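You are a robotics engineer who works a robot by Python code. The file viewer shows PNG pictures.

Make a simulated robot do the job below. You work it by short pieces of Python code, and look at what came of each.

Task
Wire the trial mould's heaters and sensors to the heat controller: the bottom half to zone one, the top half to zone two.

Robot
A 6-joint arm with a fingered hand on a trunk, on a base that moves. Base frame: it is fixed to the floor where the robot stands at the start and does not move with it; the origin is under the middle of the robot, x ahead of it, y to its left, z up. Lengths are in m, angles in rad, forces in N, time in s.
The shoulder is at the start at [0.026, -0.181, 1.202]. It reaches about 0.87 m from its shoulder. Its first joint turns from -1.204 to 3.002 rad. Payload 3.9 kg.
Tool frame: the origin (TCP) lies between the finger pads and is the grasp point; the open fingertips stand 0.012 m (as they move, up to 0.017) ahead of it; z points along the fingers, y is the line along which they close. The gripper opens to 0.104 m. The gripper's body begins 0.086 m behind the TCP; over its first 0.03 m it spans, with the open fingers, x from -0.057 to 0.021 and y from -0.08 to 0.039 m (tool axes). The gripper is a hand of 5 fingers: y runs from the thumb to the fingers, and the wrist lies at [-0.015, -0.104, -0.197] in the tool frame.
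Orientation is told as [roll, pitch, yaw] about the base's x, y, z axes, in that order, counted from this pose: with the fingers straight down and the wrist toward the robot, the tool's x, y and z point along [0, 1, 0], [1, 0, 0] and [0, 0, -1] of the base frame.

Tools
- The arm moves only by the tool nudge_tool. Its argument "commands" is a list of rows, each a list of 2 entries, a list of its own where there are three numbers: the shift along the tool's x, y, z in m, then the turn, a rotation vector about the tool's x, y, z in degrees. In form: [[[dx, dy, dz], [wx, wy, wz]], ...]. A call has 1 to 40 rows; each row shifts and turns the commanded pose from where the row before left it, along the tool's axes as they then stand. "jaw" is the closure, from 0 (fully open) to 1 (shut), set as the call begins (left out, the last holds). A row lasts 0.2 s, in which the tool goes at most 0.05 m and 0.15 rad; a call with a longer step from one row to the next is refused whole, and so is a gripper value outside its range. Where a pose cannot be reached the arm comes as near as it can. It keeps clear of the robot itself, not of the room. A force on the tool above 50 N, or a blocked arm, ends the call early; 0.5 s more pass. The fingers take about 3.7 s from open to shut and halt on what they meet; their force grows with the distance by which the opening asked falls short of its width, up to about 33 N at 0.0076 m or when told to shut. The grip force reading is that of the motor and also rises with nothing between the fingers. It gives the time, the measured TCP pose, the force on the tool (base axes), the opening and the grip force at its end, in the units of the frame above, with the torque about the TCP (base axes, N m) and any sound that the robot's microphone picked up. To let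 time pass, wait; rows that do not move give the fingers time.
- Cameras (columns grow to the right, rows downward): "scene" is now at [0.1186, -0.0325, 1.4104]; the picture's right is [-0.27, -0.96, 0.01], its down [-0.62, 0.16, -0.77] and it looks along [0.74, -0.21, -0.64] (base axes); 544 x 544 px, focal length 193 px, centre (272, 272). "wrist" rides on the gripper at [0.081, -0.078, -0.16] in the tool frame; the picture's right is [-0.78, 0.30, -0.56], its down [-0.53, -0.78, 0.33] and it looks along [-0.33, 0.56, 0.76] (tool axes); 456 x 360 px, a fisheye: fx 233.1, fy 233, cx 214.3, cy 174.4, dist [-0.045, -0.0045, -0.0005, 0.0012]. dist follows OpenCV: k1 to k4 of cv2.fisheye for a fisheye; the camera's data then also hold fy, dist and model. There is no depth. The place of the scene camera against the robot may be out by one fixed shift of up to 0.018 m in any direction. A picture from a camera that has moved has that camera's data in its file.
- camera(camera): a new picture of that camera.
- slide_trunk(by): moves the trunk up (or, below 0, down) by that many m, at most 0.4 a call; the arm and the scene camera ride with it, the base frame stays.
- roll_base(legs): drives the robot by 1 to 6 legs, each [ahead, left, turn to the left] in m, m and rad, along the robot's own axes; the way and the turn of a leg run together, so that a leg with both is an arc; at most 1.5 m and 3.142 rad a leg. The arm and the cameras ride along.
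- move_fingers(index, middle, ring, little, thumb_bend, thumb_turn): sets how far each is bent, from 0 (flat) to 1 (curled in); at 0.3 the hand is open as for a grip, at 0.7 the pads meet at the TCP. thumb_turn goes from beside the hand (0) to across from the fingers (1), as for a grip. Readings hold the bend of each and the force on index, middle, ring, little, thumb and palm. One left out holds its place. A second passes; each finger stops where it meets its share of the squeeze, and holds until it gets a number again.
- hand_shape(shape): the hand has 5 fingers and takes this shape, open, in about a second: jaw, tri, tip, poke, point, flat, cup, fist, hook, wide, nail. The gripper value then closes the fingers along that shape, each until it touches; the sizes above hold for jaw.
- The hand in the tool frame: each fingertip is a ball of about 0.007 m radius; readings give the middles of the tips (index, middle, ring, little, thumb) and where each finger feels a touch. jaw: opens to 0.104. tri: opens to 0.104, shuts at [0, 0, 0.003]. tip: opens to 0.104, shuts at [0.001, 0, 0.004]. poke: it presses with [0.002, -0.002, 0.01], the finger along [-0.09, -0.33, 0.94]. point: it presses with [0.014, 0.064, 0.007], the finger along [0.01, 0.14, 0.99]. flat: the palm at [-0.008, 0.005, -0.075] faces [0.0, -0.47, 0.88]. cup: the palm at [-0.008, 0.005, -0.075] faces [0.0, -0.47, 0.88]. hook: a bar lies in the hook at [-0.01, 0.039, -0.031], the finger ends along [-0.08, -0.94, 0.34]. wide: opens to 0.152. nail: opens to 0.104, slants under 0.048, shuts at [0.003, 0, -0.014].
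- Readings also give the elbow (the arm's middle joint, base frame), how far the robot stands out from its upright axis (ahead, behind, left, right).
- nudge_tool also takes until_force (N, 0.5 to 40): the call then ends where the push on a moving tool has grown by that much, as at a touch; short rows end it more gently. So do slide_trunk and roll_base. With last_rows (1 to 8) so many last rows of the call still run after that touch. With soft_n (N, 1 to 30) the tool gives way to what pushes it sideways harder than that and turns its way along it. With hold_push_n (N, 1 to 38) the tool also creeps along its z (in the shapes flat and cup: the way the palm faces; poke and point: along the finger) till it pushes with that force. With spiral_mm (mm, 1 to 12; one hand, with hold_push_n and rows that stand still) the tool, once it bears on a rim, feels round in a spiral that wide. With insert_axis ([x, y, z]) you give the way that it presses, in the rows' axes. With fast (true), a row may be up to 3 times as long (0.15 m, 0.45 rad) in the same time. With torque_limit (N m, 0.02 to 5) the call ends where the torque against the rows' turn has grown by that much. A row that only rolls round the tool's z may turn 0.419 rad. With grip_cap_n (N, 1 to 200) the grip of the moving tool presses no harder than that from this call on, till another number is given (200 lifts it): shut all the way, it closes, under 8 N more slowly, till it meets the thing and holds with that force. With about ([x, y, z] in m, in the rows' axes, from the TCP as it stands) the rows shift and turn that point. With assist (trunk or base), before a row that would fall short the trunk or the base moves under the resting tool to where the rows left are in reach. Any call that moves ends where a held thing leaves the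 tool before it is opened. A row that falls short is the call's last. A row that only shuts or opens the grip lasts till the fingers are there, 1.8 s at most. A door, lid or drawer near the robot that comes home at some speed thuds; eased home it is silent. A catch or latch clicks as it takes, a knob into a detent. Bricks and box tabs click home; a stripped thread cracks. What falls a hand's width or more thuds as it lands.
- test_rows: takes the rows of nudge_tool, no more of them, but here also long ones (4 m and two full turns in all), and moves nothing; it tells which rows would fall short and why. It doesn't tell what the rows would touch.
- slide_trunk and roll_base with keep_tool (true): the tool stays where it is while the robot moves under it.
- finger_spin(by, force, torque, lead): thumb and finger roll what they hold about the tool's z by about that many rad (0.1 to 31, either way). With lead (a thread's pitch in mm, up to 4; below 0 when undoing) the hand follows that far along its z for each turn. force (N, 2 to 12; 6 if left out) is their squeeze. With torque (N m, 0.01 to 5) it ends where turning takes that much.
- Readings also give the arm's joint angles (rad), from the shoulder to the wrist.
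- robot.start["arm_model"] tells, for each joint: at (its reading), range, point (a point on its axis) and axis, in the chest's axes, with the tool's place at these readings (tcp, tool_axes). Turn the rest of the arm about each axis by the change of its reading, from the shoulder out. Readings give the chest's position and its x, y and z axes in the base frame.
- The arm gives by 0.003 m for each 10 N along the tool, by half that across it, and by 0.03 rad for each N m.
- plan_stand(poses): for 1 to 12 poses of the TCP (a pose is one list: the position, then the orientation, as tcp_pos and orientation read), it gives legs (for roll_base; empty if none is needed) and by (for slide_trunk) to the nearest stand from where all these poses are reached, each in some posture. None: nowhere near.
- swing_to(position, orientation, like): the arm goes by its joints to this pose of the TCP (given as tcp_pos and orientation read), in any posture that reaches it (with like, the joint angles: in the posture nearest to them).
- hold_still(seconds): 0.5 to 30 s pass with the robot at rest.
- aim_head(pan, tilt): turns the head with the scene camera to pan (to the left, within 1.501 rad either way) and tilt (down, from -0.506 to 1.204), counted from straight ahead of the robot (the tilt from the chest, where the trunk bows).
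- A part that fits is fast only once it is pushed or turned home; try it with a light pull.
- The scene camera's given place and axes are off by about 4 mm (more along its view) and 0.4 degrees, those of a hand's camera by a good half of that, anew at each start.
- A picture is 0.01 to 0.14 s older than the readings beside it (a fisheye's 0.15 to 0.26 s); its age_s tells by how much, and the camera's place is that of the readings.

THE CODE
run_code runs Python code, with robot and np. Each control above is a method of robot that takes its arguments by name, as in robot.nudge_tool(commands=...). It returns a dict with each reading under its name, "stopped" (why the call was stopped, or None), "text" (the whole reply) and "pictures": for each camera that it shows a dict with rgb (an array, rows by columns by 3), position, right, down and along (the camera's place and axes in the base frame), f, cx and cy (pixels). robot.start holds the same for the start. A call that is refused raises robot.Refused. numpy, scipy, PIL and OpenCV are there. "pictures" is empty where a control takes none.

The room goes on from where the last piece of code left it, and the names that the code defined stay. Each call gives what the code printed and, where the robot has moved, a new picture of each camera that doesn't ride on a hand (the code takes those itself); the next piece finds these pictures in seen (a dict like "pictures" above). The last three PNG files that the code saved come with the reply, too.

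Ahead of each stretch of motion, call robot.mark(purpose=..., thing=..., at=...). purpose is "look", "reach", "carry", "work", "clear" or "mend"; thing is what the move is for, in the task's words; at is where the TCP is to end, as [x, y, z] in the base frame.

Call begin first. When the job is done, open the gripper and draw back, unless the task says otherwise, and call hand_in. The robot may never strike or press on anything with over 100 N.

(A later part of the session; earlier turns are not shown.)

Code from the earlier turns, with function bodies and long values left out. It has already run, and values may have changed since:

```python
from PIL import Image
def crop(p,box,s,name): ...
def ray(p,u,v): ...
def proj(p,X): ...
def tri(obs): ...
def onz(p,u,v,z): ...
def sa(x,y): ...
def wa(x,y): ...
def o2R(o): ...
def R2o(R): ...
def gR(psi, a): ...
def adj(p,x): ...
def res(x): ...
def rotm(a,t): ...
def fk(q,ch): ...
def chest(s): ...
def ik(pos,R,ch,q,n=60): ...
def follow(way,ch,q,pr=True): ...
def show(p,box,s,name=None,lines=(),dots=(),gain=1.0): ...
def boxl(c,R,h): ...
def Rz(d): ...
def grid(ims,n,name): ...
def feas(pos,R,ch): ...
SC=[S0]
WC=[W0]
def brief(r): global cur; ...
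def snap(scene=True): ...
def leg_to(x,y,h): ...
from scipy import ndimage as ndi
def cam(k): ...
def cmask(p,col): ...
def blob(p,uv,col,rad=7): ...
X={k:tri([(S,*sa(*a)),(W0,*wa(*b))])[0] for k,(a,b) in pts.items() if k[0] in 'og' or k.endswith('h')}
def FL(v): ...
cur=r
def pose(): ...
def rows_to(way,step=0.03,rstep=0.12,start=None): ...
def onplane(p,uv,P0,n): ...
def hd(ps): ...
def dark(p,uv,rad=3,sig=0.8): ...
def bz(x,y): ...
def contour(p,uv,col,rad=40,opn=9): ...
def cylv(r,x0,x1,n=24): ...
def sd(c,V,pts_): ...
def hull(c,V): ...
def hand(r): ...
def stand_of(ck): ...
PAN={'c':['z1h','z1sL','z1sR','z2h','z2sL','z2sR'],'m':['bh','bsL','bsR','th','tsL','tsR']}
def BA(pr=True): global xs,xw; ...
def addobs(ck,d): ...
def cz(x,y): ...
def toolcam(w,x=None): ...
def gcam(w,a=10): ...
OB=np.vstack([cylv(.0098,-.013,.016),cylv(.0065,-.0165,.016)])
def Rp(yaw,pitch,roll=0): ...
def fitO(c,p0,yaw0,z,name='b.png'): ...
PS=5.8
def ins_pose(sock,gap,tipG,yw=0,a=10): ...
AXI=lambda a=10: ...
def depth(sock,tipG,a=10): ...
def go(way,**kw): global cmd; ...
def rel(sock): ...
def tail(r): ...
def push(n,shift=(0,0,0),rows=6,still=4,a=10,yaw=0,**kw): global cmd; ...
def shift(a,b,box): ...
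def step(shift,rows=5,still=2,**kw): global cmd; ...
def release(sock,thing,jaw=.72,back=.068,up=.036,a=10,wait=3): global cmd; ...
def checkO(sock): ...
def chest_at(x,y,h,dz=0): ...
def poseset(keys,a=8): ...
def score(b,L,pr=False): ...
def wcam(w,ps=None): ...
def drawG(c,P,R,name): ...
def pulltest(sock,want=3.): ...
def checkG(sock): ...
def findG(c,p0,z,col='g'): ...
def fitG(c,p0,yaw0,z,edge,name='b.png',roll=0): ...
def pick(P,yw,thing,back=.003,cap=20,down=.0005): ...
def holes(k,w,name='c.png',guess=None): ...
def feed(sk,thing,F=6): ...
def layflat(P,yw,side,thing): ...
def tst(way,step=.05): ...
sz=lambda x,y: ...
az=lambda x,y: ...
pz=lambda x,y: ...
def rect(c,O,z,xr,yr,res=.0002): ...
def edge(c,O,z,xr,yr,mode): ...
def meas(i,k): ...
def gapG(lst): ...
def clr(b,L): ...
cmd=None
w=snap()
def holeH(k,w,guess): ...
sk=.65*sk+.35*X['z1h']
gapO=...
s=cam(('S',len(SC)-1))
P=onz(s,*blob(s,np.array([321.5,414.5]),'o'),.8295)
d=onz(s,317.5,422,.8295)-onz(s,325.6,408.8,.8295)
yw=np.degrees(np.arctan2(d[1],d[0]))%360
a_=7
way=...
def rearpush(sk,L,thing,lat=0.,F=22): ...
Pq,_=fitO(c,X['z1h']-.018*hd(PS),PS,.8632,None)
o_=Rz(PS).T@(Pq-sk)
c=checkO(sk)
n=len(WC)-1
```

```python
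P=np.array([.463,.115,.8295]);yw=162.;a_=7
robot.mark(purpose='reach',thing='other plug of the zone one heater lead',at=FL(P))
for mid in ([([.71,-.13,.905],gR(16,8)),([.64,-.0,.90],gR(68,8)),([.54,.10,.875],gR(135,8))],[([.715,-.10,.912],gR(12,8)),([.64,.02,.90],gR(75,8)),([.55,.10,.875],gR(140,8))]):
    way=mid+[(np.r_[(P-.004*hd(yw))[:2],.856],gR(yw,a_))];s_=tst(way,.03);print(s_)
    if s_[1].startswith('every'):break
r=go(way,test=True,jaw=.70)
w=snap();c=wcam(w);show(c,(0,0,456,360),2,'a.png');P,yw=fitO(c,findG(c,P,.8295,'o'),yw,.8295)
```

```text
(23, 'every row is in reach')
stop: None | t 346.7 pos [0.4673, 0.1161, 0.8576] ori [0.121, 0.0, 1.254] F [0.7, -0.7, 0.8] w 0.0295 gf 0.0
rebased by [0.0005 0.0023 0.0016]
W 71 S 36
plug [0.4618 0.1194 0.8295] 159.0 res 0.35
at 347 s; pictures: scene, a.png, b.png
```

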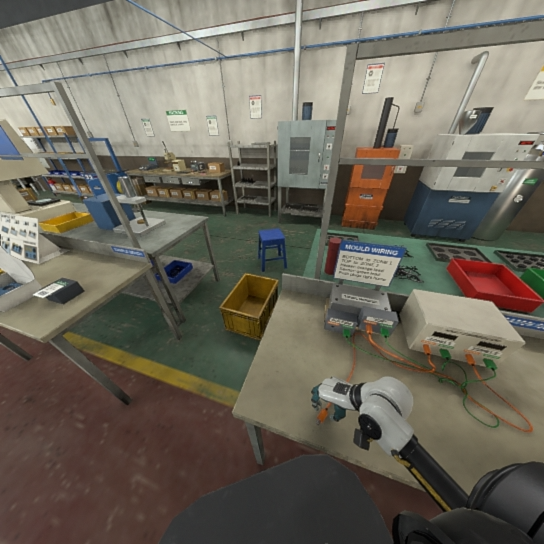

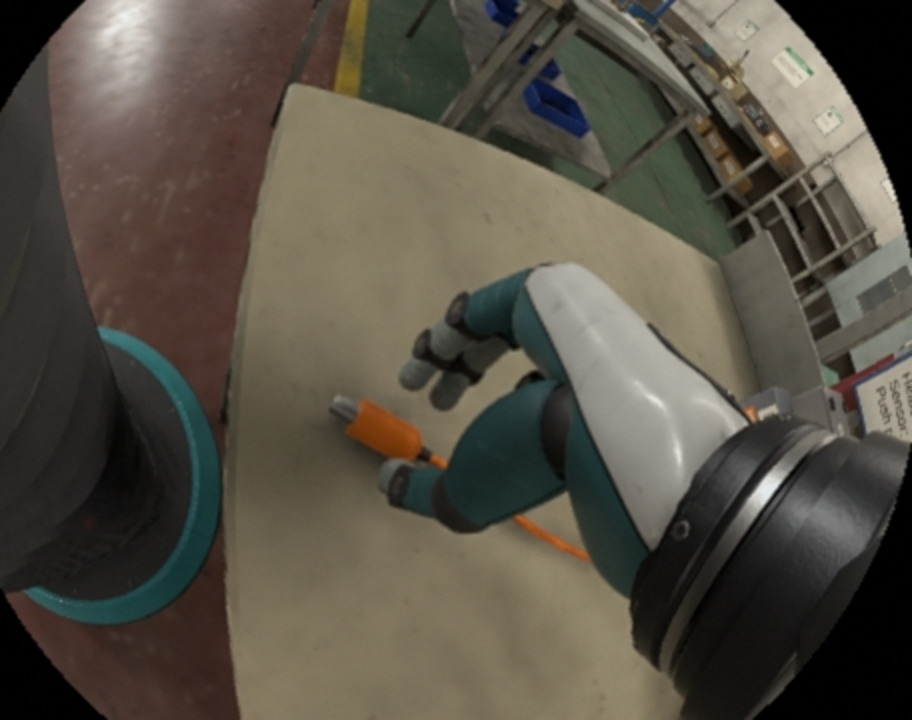

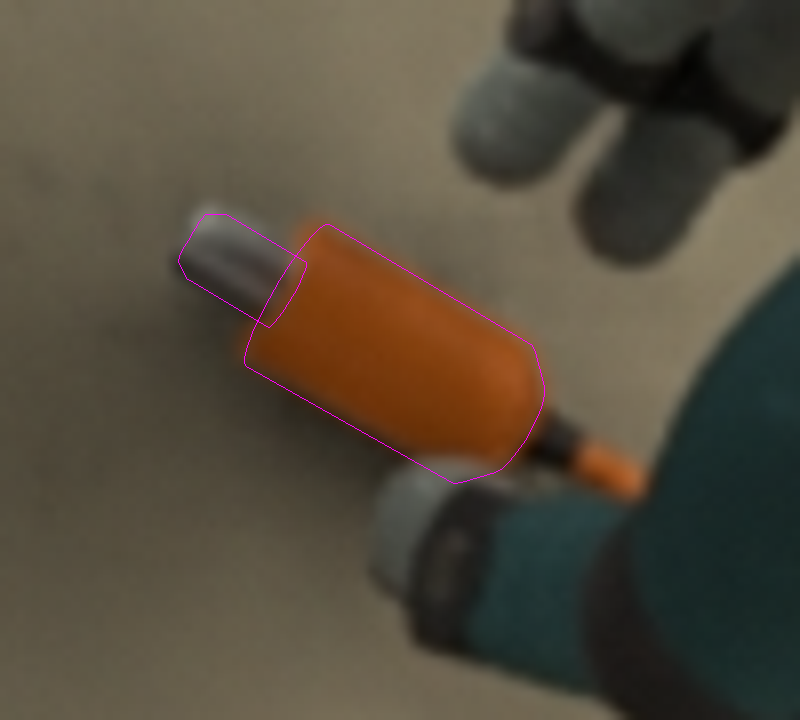

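```python
pick(P,158,'other plug of the zone one heater lead',back=.0045,cap=22)
w=snap(False);P,yw=fitO(gcam(w,a_),[.005,0.001],0,-.004,None);tipG=P+.029*hd(yw)
assert cur['gripper_width']>.009 and abs(yw)<8
pre=ins_pose(X['bh'],.08,tipG,1,a_)
for mid in ([([.57,.125,.875],gR(120,a_)),([.66,.115,.872],gR(55,a_))],[([.58,.10,.875],gR(120,a_)),([.67,.10,.875],gR(60,a_))],[([.60,.09,.88],gR(120,a_)),([.685,.09,.88],gR(60,a_))]):
    way=[([.475,.117,.858],gR(155,a_),.008)]+mid+[(pre[0]+[0,0,.005],pre[1])];s_=tst(way+[ins_pose(X['bh'],-.04,tipG,1,a_)],.03);print(s_)
    if s_[1].startswith('every'):break
robot.mark(purpose='carry',thing='heater lead plug to bottom half',at=FL(ins_pose(X['bh'],.01,tipG,0,a_)[0]))
r=go(way,test=True);hand(r);tail(r)
w=snap();c=cam(('W',len(WC)-1));show(c,(20,30,300,290),4,'a.png',dots=[X[k] for k in PAN['m']]);P,yw=fitO(gcam(w,a_),P,yw,-.004);show(SC[-1],(270,295,540,450),4,'c.png')
```

```text
stop: stopped in row 11: the force on the tool changed by as much as was asked; the commanded pose now lies on the row's line, as far along as the tool got | t 349.5 pos [0.4665, 0.1157, 0.8335] ori [0.123, -0.01, 1.194] F [0.3, -0.2, 1.7] w 0.0299 gf 0.1
ff [0.1, 1.0, 0.0, 0.0, 0.0, 0.0] tips [[0.0091, 0.0227, 0.0039], [-0.0092, 0.0228, 0.0039], [-0.0002, -0.0232, 0.0034]] touch [None, [-0.0127, 0.0216, 0.0122], None, None, None] T [0.02, -0.02, 0.01] None
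stop: None | t 351.6 pos [0.4668, 0.1158, 0.833] ori [0.124, -0.001, 1.185] F [-1.0, -0.7, 1.6] w 0.0126 gf 22.4
ff [11.5, 11.3, 0.1, 0.0, 21.6, 0.1] tips [[0.0085, 0.0139, 0.0036], [-0.0088, 0.0137, 0.0033], [-0.0003, -0.0137, 0.0028]] touch [[0.0086, 0.0088, 0.0044], [-0.0098, 0.0097, 0.0038], None, None, [-0.0002, -0.0106, 0.0031]] T [0.03, -0.02, -0.01] None
W 72 S 36
plug [ 0.0042  0.0001 -0.004 ] 4.6 res 0.45
(29, 'every row is in reach')
stop: None | t 358.3 pos [0.675, 0.133, 0.8605] ori [0.111, -0.011, -1.488] F [-0.4, -0.3, -0.3] w 0.0119 gf 21.9
rebased by [-0.0013  0.0018 -0.0007]
ff [10.7, 10.0, 0.0, 0.1, 20.6, 0.0] tips [[0.0089, 0.0126, 0.0036], [-0.0091, 0.0142, 0.0039], [-0.0015, -0.0156, 0.0035]] touch [[0.0089, 0.0076, 0.0043], [-0.0102, 0.0104, 0.0037], None, None, [-0.0013, -0.0099, 0.0039]] T [0.0, -0.01, 0.02] None
[]
W 73 S 37
plug [ 0.0033  0.0013 -0.004 ] 2.8 res 0.67
at 358 s; pictures: scene, a.png, b.png, c.png
```

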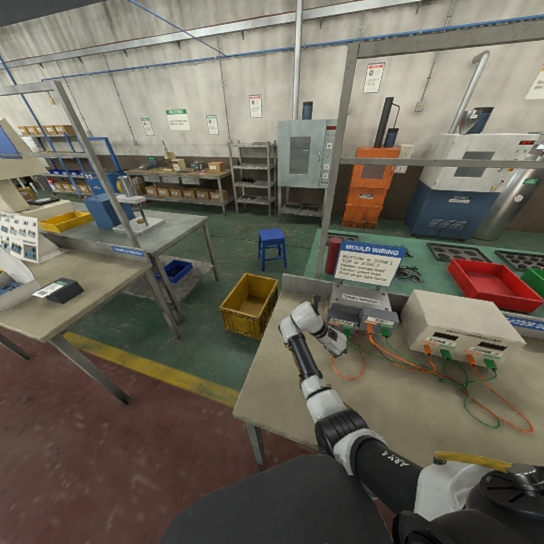

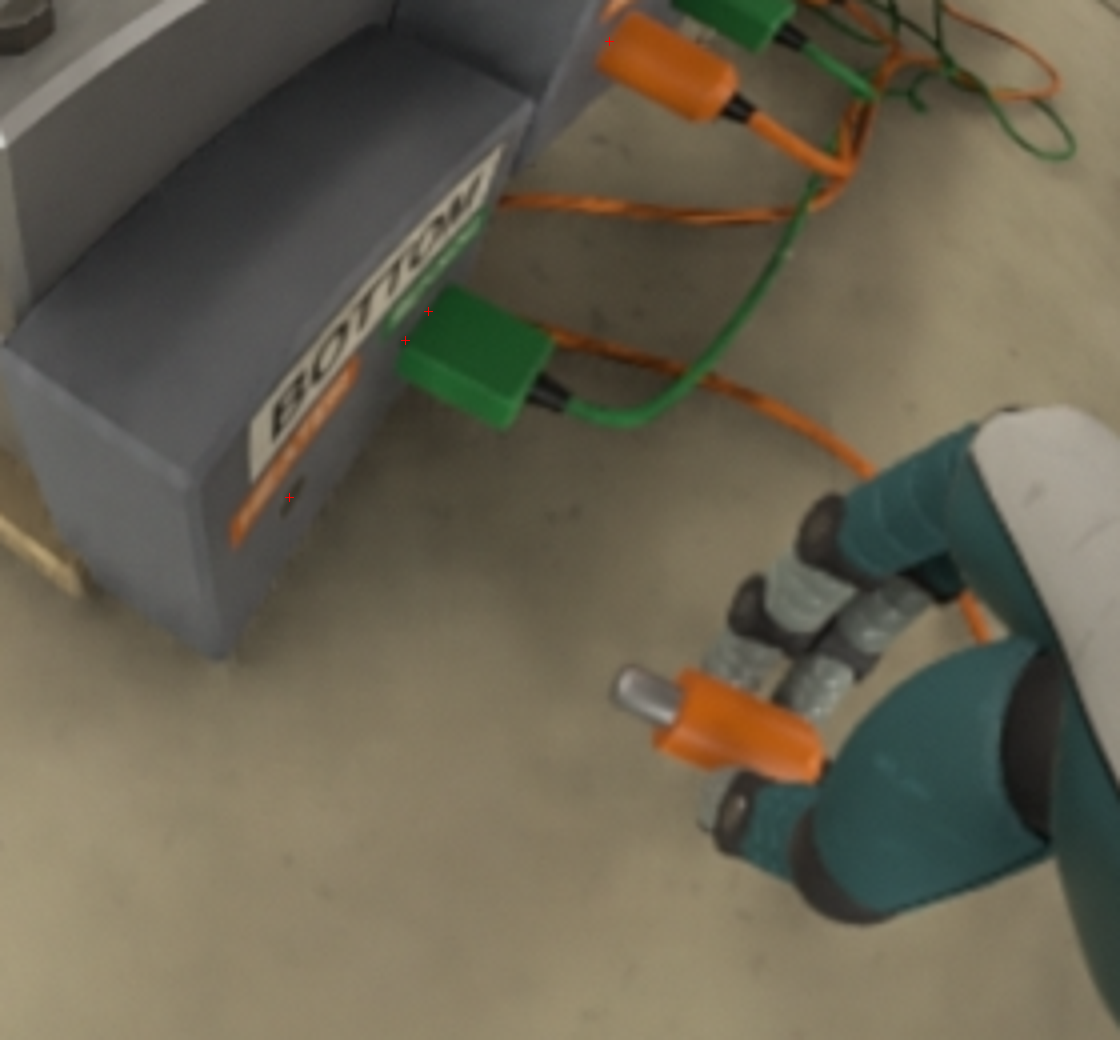

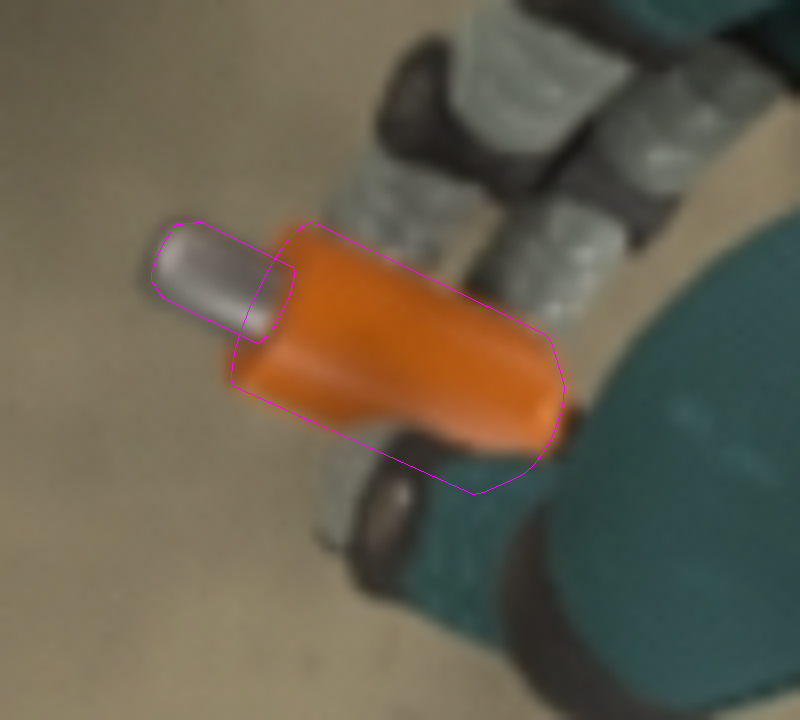

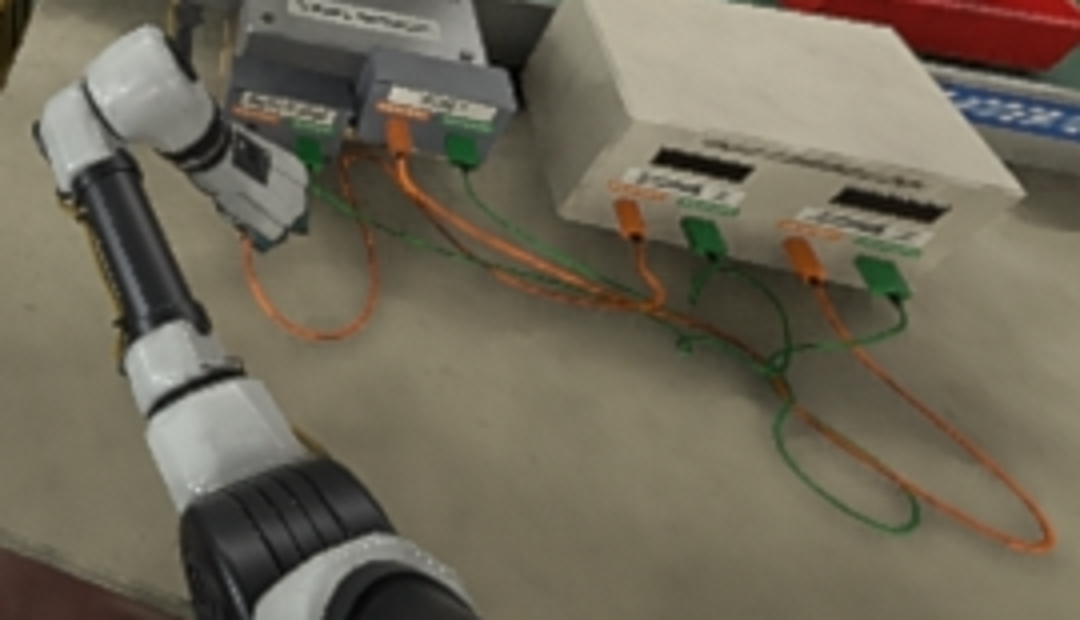

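```python
tipG=np.array([.033,.0025,-.004]); yw_=2.5
sk0=holeH('bh',w,np.array([.5,-.3])); print(sk0, X['bh'], sk0-X['bh'])
sk=.65*sk0+.35*X['bh']
print(sk, depth(sk,tipG,a_), a_)
from PIL import Image
Image.fromarray(w['rgb']).resize((912,720)).save('w73.png')
```

```text
[0.0965 0.0962] offset mm [-0.4 -0.4  0. ]
[0.0965 0.0962] offset mm [-0.6  0.7  0. ]
[0.7883 0.1445 0.8522] [0.7887 0.1445 0.8522] [-0.0005  0.0001  0.    ]
tip rel socket (in,left,up) mm [-81.    1.8   3.9] F [-0.4 -0.3 -0.3] []
[0.7884 0.1445 0.8522] [-0.081   0.0018  0.0039] 7
at 358 s; pictures: w73.png
```

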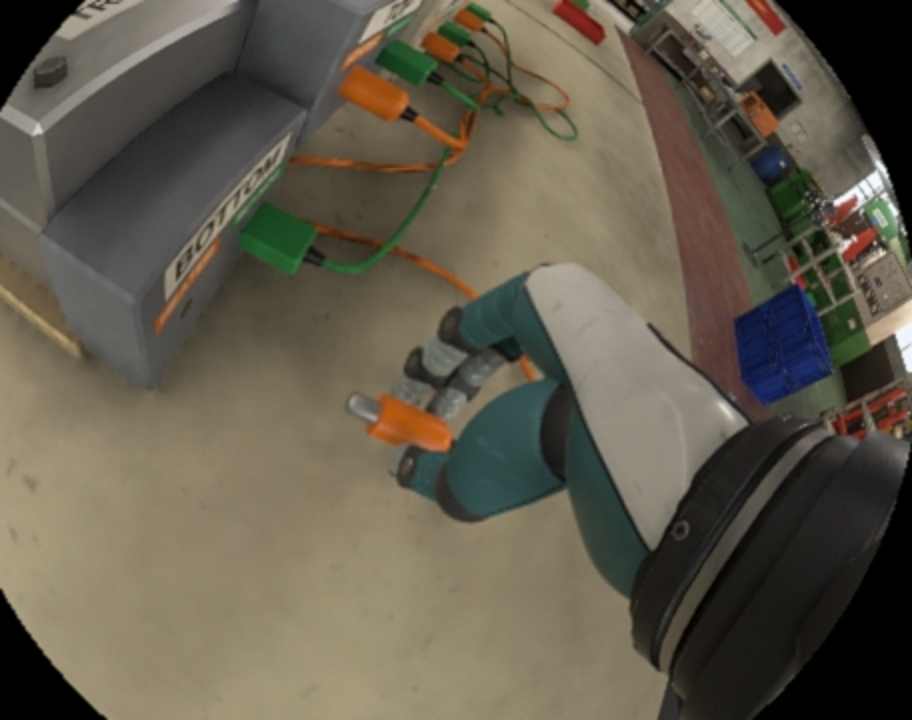

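```python
d=feed(sk,'heater lead plug into bottom half',F=8)
w=snap(); Image.fromarray(w['rgb']).resize((912,720)).save('w.png')
```

```text
stop: None | t 360.5 pos [0.7506, 0.1381, 0.8548] ori [0.129, -0.001, -1.517] F [-0.3, 0.9, -0.1] w 0.0125 gf 22.5
rebased by [ 0.0009 -0.0014 -0.0014]
tip rel socket (in,left,up) mm [-5.2 -1.6 -1.2] F [-0.2  0.9 -0.1] []
stop: stopped in row 17: the force on the tool changed by as much as was asked; the commanded pose now lies on the row's line, as far along as the tool got | t 364.4 pos [0.7644, 0.1398, 0.8565] ori [0.111, 0.002, -1.522] F [-3.6, -1.4, -0.3] w 0.0116 gf 21.6
tip rel socket (in,left,up) mm [ 8.7 -1.5 -0.1] F [-3.7 -1.  -0.3] []
ff [10.9, 10.9, 0.0, 0.0, 21.1, 0.1] tips [[0.0101, 0.0127, 0.0039], [-0.0086, 0.0135, 0.0046], [-0.0022, -0.0149, 0.0031]] touch [[0.0094, 0.0076, 0.0028], [-0.0099, 0.0086, 0.0039], None, None, [-0.0017, -0.0103, 0.0031]] T [-0.02, 0.0, 0.01] None
["stopped in row 17: the force on the tool changed by as much as was asked; the commanded pose now lies on the row's line, as far along as the tool got"]
W 74 S 38
at 364 s; pictures: scene, w.png
```

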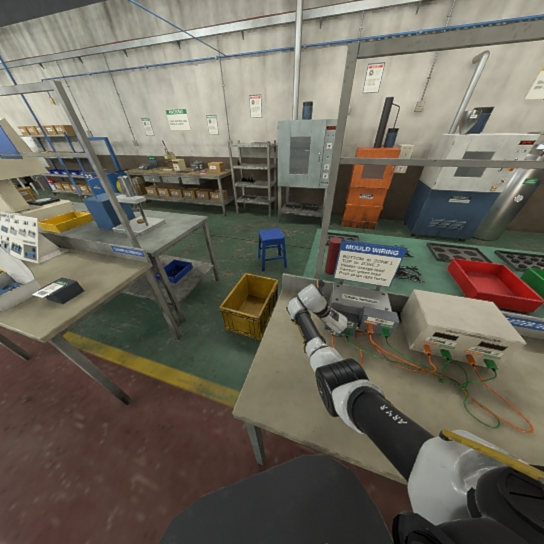

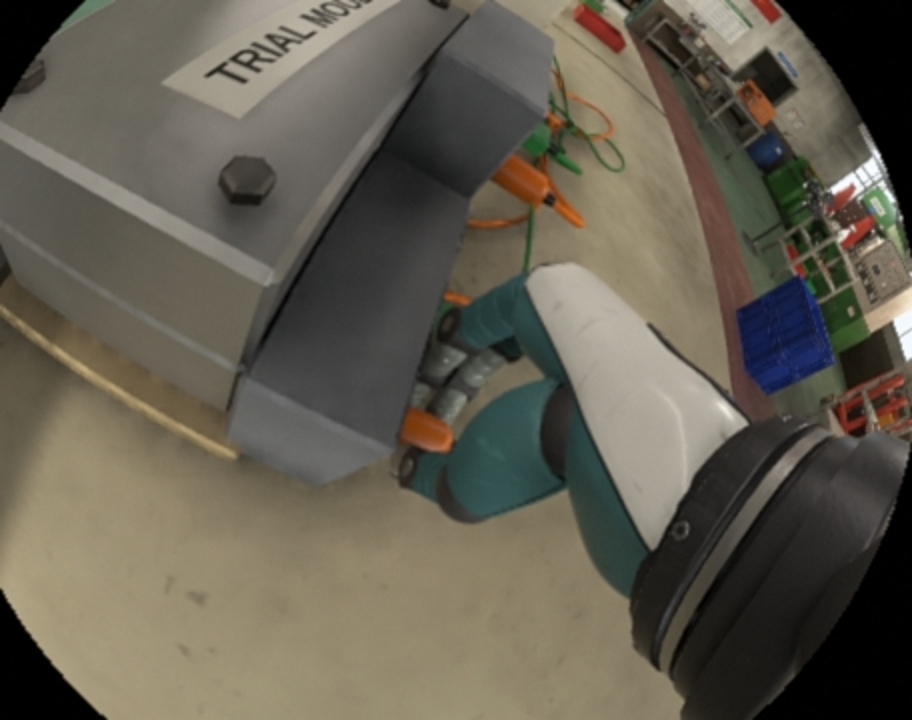

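```python
robot.mark(purpose='work',thing='heater lead plug into bottom half',at=FL(pose()[0]+.006*hd(PS)))
r=step((.018,.005,0),rows=9,jaw=1.0,grip_cap_n=200); rel(sk); print(r['text'][-400:])
```

```text
stop: None | t 366.8 pos [0.7753, 0.1428, 0.8557] ori [0.111, -0.004, -1.522] F [-17.7, -7.6, 0.2] w 0.0108 gf 33.3
ff [26.5, 21.4, 0.0, 0.0, 30.9, 0.0] tips [[0.0032, 0.0129, 0.0047], [-0.0069, 0.0137, 0.0025], [-0.0063, -0.0135, 0.002]] touch [[0.0024, 0.0099, 0.004], [-0.0059, 0.011, 0.0028], None, None, [-0.0063, -0.009, 0.0016]] T [-0.06, -0.02, -0.18] None
['mean force: [-17.73, -6.82, 1.07]', 'heard: snap']
TCP rel socket mm [-13.2  -0.4   3.5] F [-18.4  -5.8   0.2]
187]
elbow: [0.4585, 0.1203, 1.0937]
joints allow a turn about the tool's z of: [0.349, -3.84]
trunk travel left (down, up): [-0.427, 0.03]
robot x, y, heading: [0.1351, 0.125, 0.681]
stands out: [0.588, 0.317, 0.284, 0.436]
chest position: [0.1082, 0.1051, 1.3252]
chest axes: [[0.7753, 0.6316, -0.0012], [-0.6316, 0.7753, 0.0013], [0.0018, -0.0002, 1.0]]
head pan, tilt: [-0.272, 0.637]
heard: snap
at 367 s; pictures: scene
```

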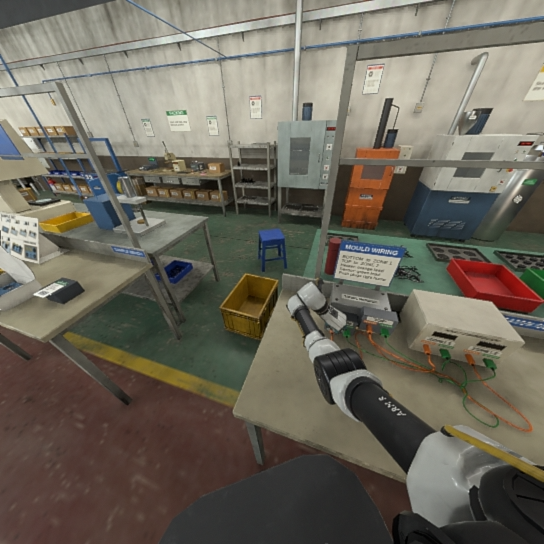

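```python
mv=pulltest(sk,5); print('moved',mv)
```

```text
TCP rel socket mm [-13.2  -0.4   3.5] F [-18.4  -5.8   0.2]
stop: None | t 368.1 pos [0.7734, 0.1425, 0.8577] ori [0.125, 0.003, -1.518] F [2.9, -1.3, -2.9] w 0.0107 gf 32.6
ff [25.6, 18.1, 0.0, 0.0, 30.7, 0.0] tips [[0.0032, 0.0129, 0.0047], [-0.0069, 0.0137, 0.0025], [-0.0041, -0.0145, 0.0016]] touch [[0.0021, 0.01, 0.0039], [-0.0044, 0.0114, 0.0037], None, None, [-0.0036, -0.0099, 0.0022]] T [-0.01, -0.06, -0.02] None
['mean force: [1.4, -2.41, -2.55]']
TCP rel socket mm [-15.1  -0.5   5.5] F [ 2.8 -1.6 -2.9]
moved 0.001920590235929595
at 368 s; pictures: scene
```

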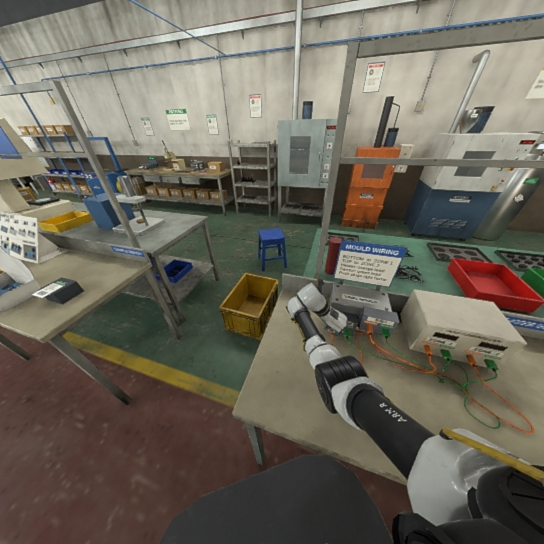

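```python
release(sk,'heater lead plug in bottom half',jaw=.72,back=.085,up=.045,a=8,wait=3)
c=checkO(sk); n=len(WC)-1
gapO([(n,'bh'),(n,'th')])
```

```text
stop: None | t 372.1 pos [0.6994, 0.1387, 0.8971] ori [0.139, 0.001, -1.467] F [-1.0, 0.8, 0.6] w 0.0309 gf 0.0
[]
W 75 S 39
bh 75 label -1.3 back-label [np.float64(-34.3), np.float64(-34.2)]
th 75 label -1.6 back-label [np.float64(-35.2), np.float64(-34.9)]
at 372 s; pictures: scene, a.png, b.png, c.png
```

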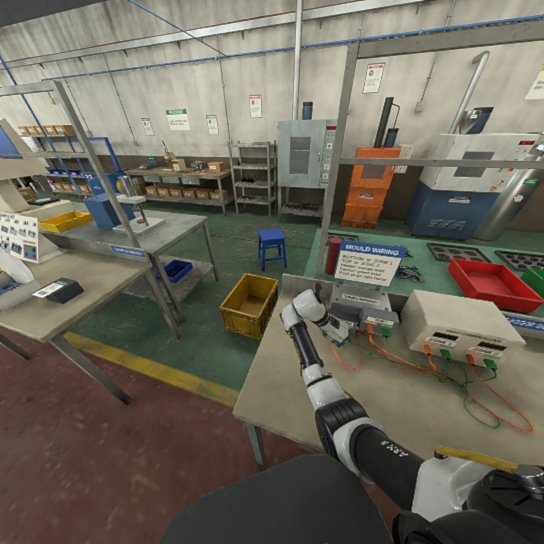

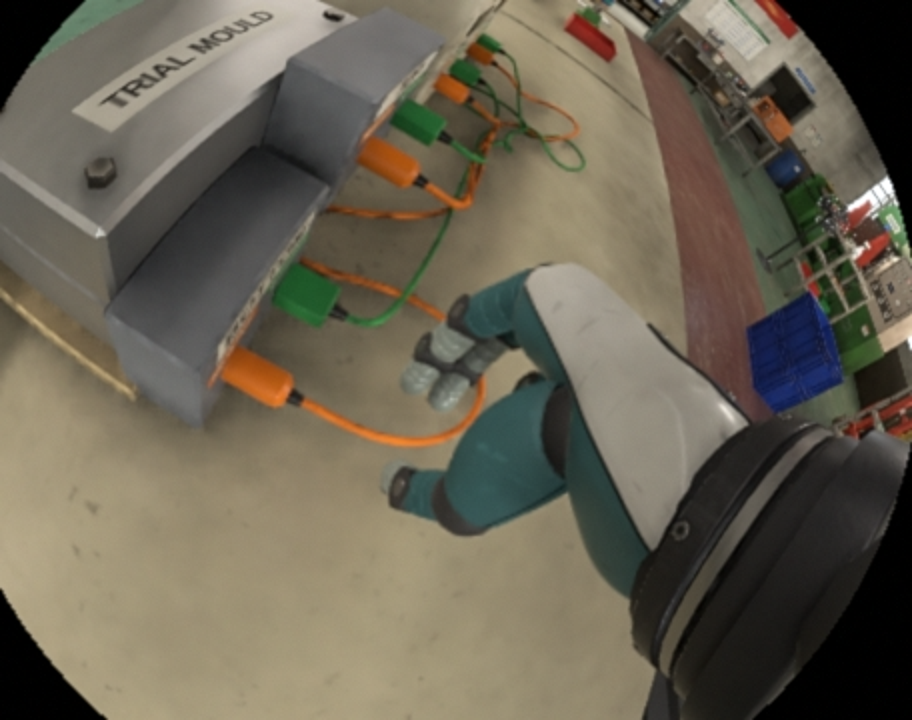

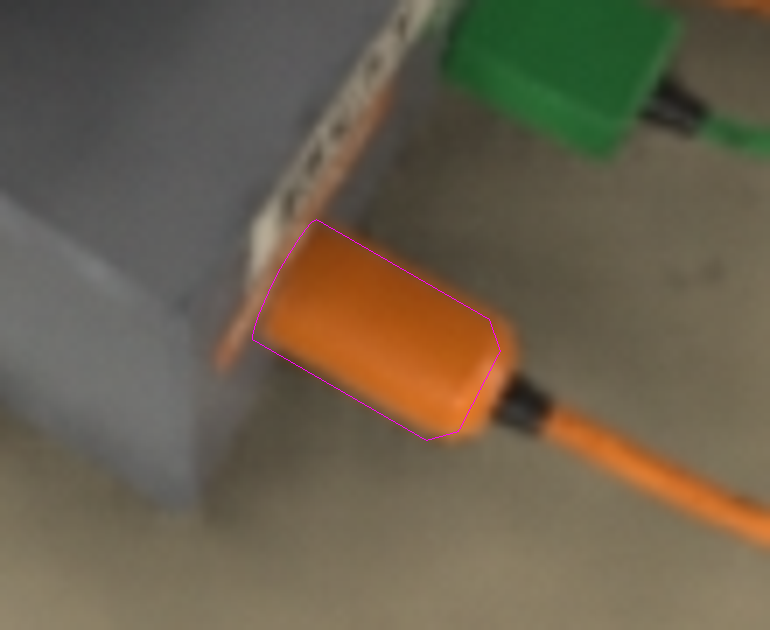

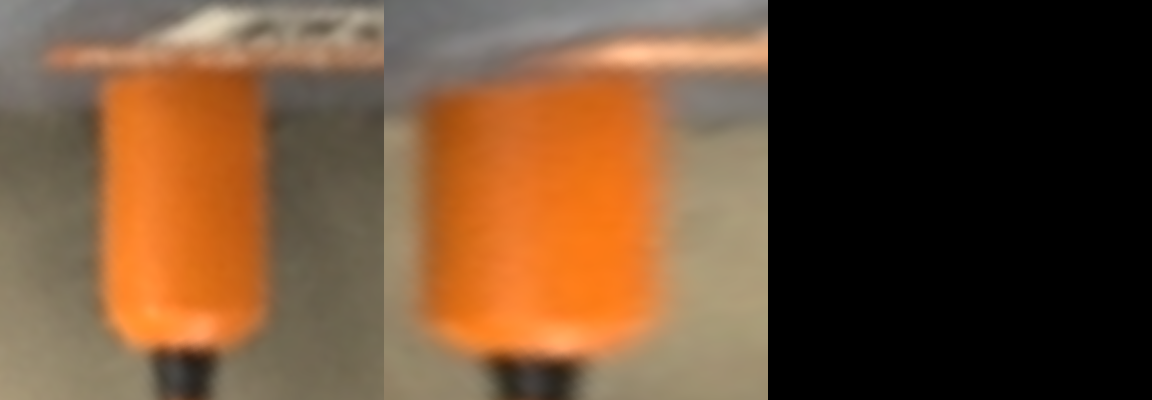

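```python
gapO([(73,'th'),(75,'th')])
gapG([(73,'bs'),(75,'bs'),(73,'ts'),(75,'ts')])
for way in ([([.67,.10,.99],gR(20,8))],[([.66,.08,.97],gR(30,8))],[([.67,.13,1.0],gR(PS,8))]):
    print(tst(way))
```

```text
th 73 label 0.5 back-label [np.float64(-36.1), np.float64(-36.2)]
th 75 label -1.6 back-label [np.float64(-35.2), np.float64(-34.9)]
bs 73 label 0.0 back-label -33.5
73 bs front -1.4 back -33.5 panel foot [np.float64(-0.1), np.float64(-5.4)]
bs 75 label -1.7 back-label -32.2
75 bs front -3.0 back -33.9 panel foot [np.float64(-1.1), np.float64(1.7)]
ts 73 label 1.2 back-label -33.6
73 ts front -0.7 back -32.4 panel foot [np.float64(-5.0), np.float64(-3.2)]
ts 75 label -1.1 back-label -32.4
75 ts front -2.0 back -33.5 panel foot [np.float64(-0.7), np.float64(3.1)]
(3, 'would fall short: row 2, 3 (row 2: joint 5 at its end (1 is at the shoulder); short by 0.019 m and 0.035 rad; no clear posture reaches the last pose from here; it does wi')
(3, 'every row is in reach')
(3, 'would fall short: row 1, 2, 3 (row 1: joint 5 at its end (1 is at the shoulder); short by 0.009 m and 0.0 rad; no clear posture reaches the last pose from here; it does w')
at 372 s; pictures: scene, c.png
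```

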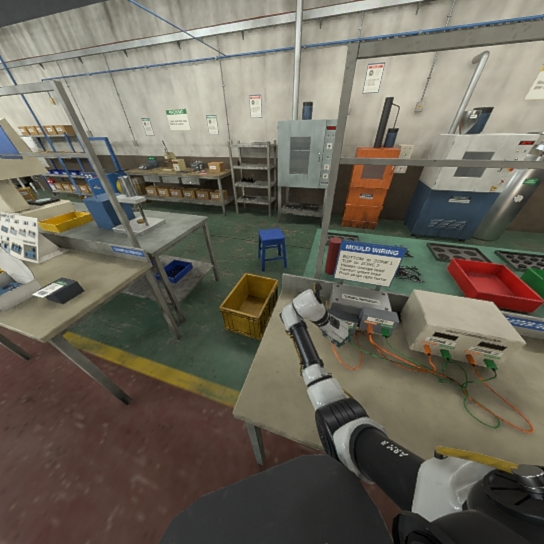

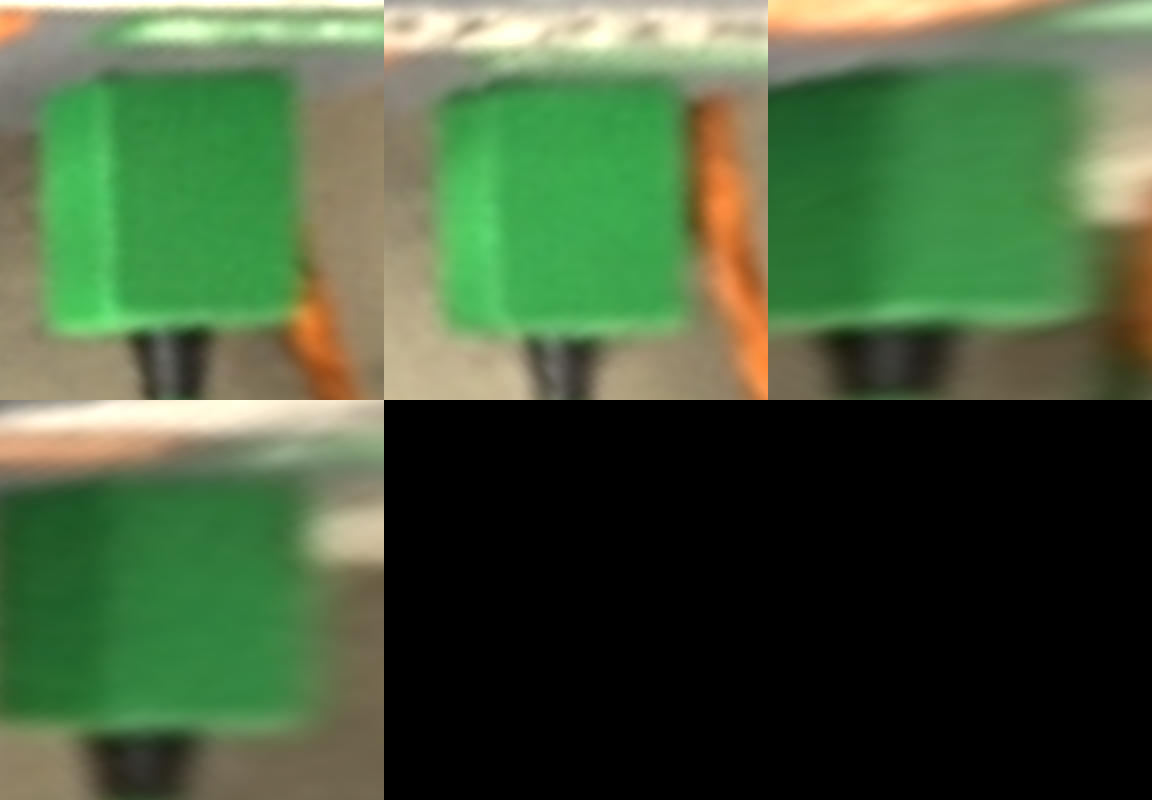

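```python
cands=[[([.63,.05,1.0],gR(40,8))],[([.64,.06,1.0],gR(35,8))],[([.65,.06,1.0],gR(35,8))],[([.66,.08,.97],gR(30,8))]]
for way in cands:
    t_=tst(way); print(t_)
    if 'every row is in reach' in t_[1]: break
robot.mark(purpose='clear',thing='trial mould and leads',at=FL(way[0][0]))
r=go([(way[0][0],way[0][1],.02)],test=True,jaw=0)
w=snap(); Image.fromarray(w['rgb']).resize((1368,1080),Image.LANCZOS).save('w.png')
s=robot.camera(camera='scene')['pictures']['scene']
Image.fromarray(s['rgb']).crop((300,230,544,450)).resize((1220,1100),Image.LANCZOS).save('s.png')
n=len(WC)-1
gapO([(n,'bh'),(n,'th')])
```

```text
(5, 'would fall short: row 5 (row 5: joint 5 at its end (1 is at the shoulder); short by 0.012 m and 0.035 rad; the last pose is in reach with the trunk moved by -0.05 m; with')
(4, 'would fall short: row 4 (row 4: joint 5 at its end (1 is at the shoulder); short by 0.035 m and 0.122 rad; another posture of the arm reaches the last pose; with assist t')
(4, 'would fall short: row 4 (row 4: joint 5 at its end (1 is at the shoulder); short by 0.026 m and 0.087 rad; the last pose is in reach with the trunk moved by -0.1 m; with ')
(3, 'every row is in reach')
stop: None | t 373.9 pos [0.6594, 0.0785, 0.9714] ori [0.139, 0.001, -1.05] F [0.3, -0.1, 0.3] w 0.0987 gf 0.1
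W 76 S 40
bh 76 label 0.5 back-label [np.float64(-34.7), np.float64(-34.9)]
th 76 label 0.8 back-label [np.float64(-36.5), np.float64(-37.1)]
at 374 s; pictures: scene, w.png, s.png, c.png
```

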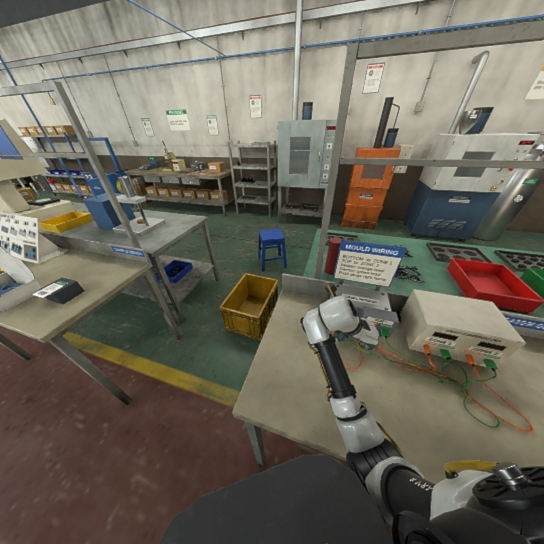

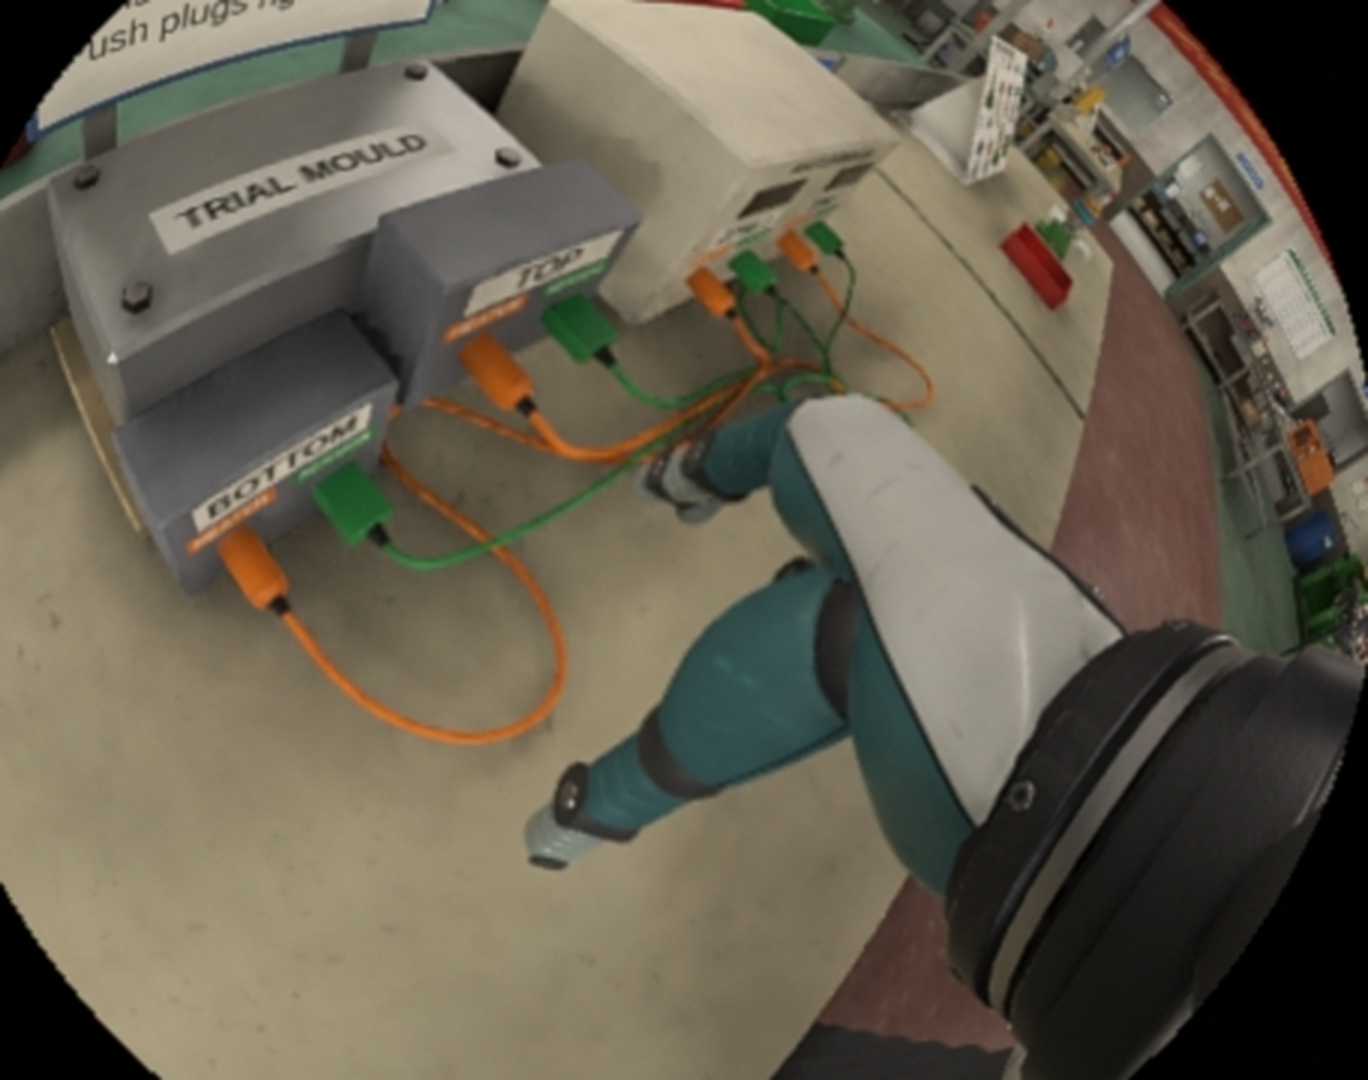

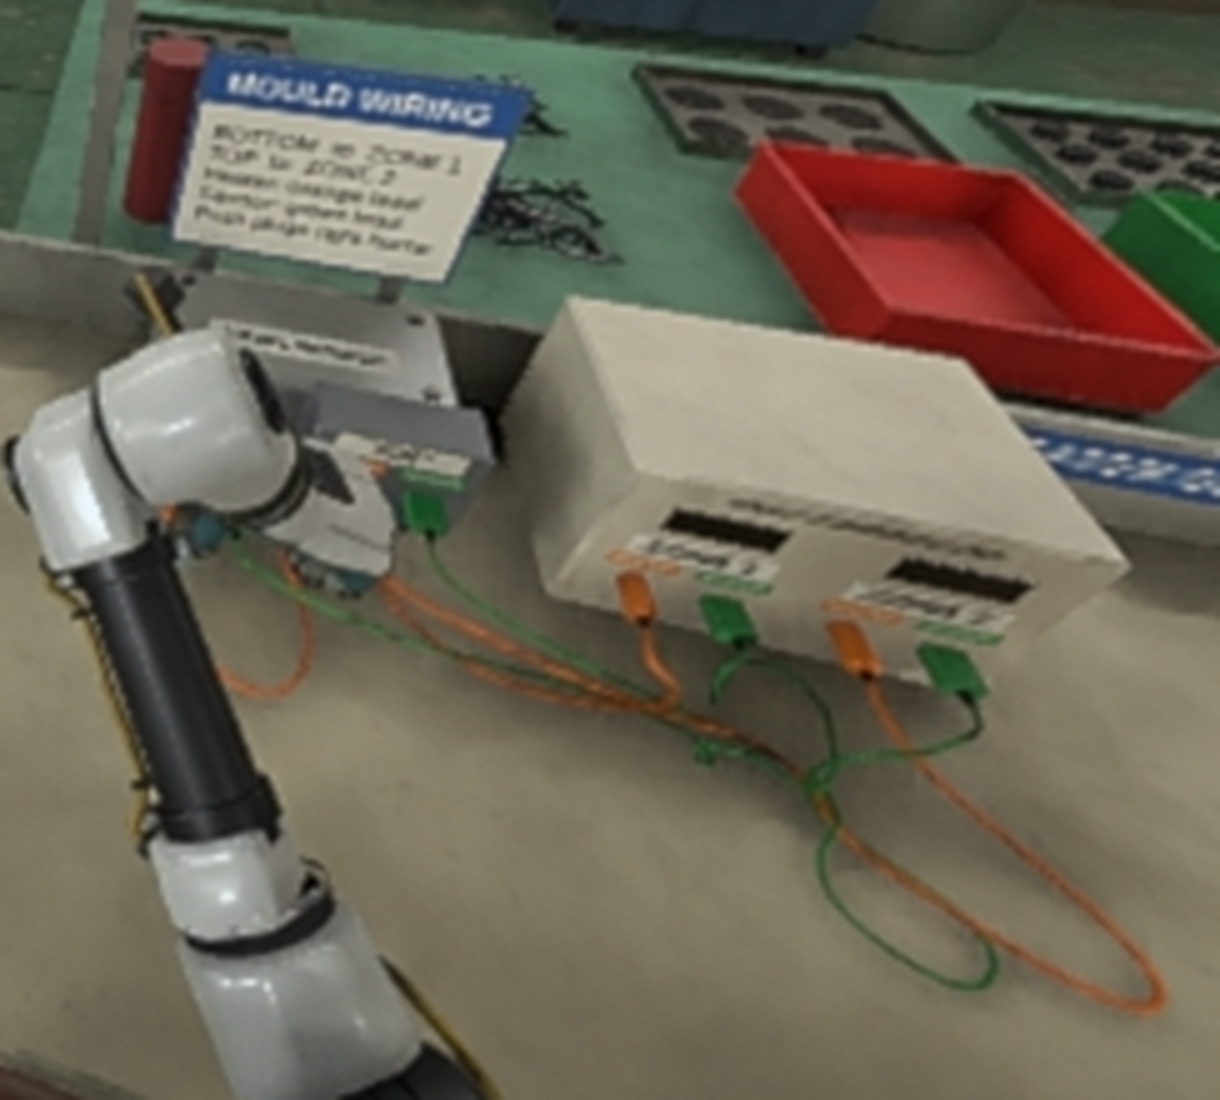

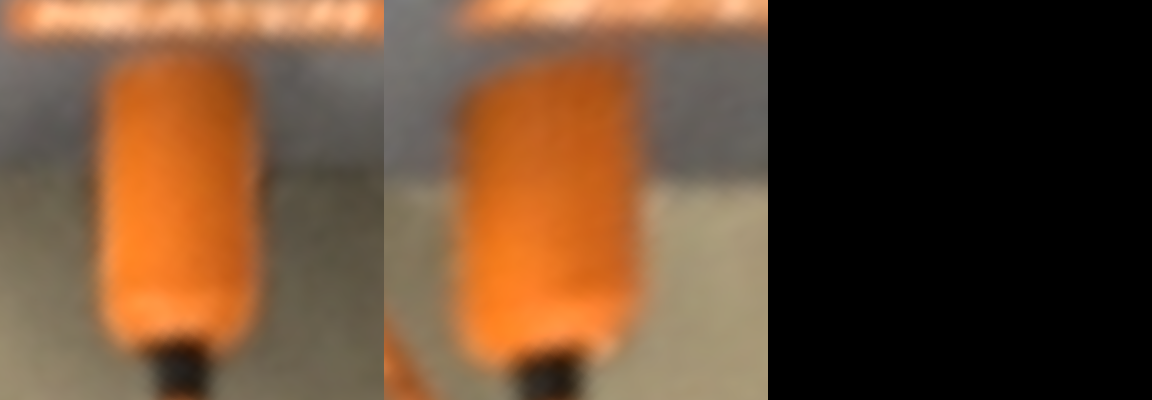

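```python
print(X['th'],X['bh'],OB.min(0),OB.max(0),OB.shape)
for i in range(len(WC)):
    c=cam(('W',i))
    try:
        u,v=proj(c,X['th']-.016*hd(PS))
    except Exception as e: continue
    d=Rz(PS).T@(np.array(c['position'])-X['th'])
    if 10<u<446 and 10<v<350:
        px=np.asarray(c['rgb'])[int(v),int(u)].astype(int)
        if px[0]-px[2]>80: print(i,(round(u),round(v)),(d*1000).round(),px)
```

```text
[0.8019 0.0174 0.9038] [0.7887 0.1445 0.8522] [-0.0165 -0.0098 -0.0098] [0.016  0.0098 0.0098] (96, 3)
23 (140, 190) [-19.  84. 204.] [174  88  26]
24 (252, 22) [-437.    3.  131.] [159  85  33]
25 (270, 18) [-454.    9.  110.] [154  84  37]
26 (270, 18) [-460.    8.  110.] [159  85  38]
27 (275, 16) [-454.    5.   95.] [122  60  21]
28 (76, 215) [-40.  27. 173.] [163  80  19]
29 (106, 242) [-26.  23. 202.] [163  81  22]
30 (243, 28) [-397.    6.  137.] [181  96  33]
31 (251, 13) [-415.    8.  113.] [172  93  32]
32 (270, 29) [-432.   -5.  119.] [195 105  42]
33 (270, 29) [-432.   -5.  119.] [174  93  36]
34 (271, 26) [-442.   -7.  117.] [154  84  34]
35 (271, 26) [-442.   -7.  117.] [157  85  34]
36 (283, 34) [-428.  -27.  110.] [173  95  39]
37 (294, 36) [-433.  -28.   98.] [118  61  23]
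40 (232, 96) [-236.   80.  169.] [180  97  40]
41 (279, 72) [-277.   93.  118.] [180  92  26]
42 (279, 72) [-277.   93.  118.] [184  94  28]
43 (296, 78) [-290.   83.  111.] [192 104  40]
44 (312, 104) [-285.   53.  113.] [174  90  31]
45 (320, 99) [-288.   52.  100.] [196 110  52]
46 (158, 69) [-51. 151. 126.] [159  83  30]
47 (251, 126) [ 45. 150. 126.] [122  66  39]
50 (170, 106) [-34. 156. 162.] [151  76  29]
51 (298, 116) [-276.  -72.  135.] [165  83  28]
52 (327, 113) [-303. -112.  114.] [154  76  20]
53 (327, 113) [-303. -112.  114.] [153  75  20]
54 (313, 103) [-290.  -80.  115.] [177  91  27]
55 (313, 103) [-290.  -80.  115.] [169  87  25]
56 (313, 123) [-260.  -55.  116.] [151  74  19]
57 (313, 123) [-260.  -55.  116.] [157  77  20]
58 (318, 104) [-263.  -57.  100.] [168  84  17]
73 (185, 47) [-49. 210. 127.] [165  85  30]
74 (257, 88) [ 44. 204. 123.] [127  68  35]
75 (191, 80) [-33. 212. 167.] [159  80  26]
76 (164, 123) [-115.  174.  242.] [148  74  22]
at 374 s; pictures: none, as the robot has not moved
```

```python
lst=[(23,'th'),(28,'th'),(29,'th'),(46,'th'),(50,'th'),(73,'th'),(75,'th'),(76,'th'),(75,'bh'),(76,'bh')]
gapO(lst)
ims=[]
for i,k in lst:
    c=cam(('W',i));P=X[k]-.0175*hd(PS);u,v=proj(c,P)
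    ims.append(show(c,(u-32,v-32,u+32,v+32),5,lines=hull(c,P+OB@Rz(PS).T)+[(X[k]+Rz(PS)@[0,-.02,.019],X[k]+Rz(PS)@[0,.02,.019])]))
grid(ims,4,'d.png')
ims=[]
for i,k in [(76,'th'),(76,'bh'),(73,'th'),(46,'th')]:
    c=cam(('W',i));P=X[k]-.012*hd(PS);u,v=proj(c,P)
    ims.append(show(c,(u-30,v-30,u+30,v+30),9))
grid(ims,2,'e.png')
```

```text
th 23 label 2.1 back-label [np.float64(-34.8), np.float64(-34.6)]
th 28 label 0.4 back-label [np.float64(-35.2), np.float64(-34.8)]
th 29 label -4.5 back-label [np.float64(-34.6), np.float64(-34.0)]
th 46 label -0.5 back-label [np.float64(-35.2), np.float64(-35.5)]
th 50 label -0.5 back-label [np.float64(-35.3), np.float64(-35.2)]
th 73 label 0.5 back-label [np.float64(-36.1), np.float64(-36.2)]
th 75 label -1.6 back-label [np.float64(-35.2), np.float64(-34.9)]
th 76 label 0.8 back-label [np.float64(-36.5), np.float64(-37.1)]
bh 75 label -1.3 back-label [np.float64(-34.3), np.float64(-34.2)]
bh 76 label 0.5 back-label [np.float64(-34.7), np.float64(-34.9)]
at 374 s; pictures: c.png, d.png, e.png
```

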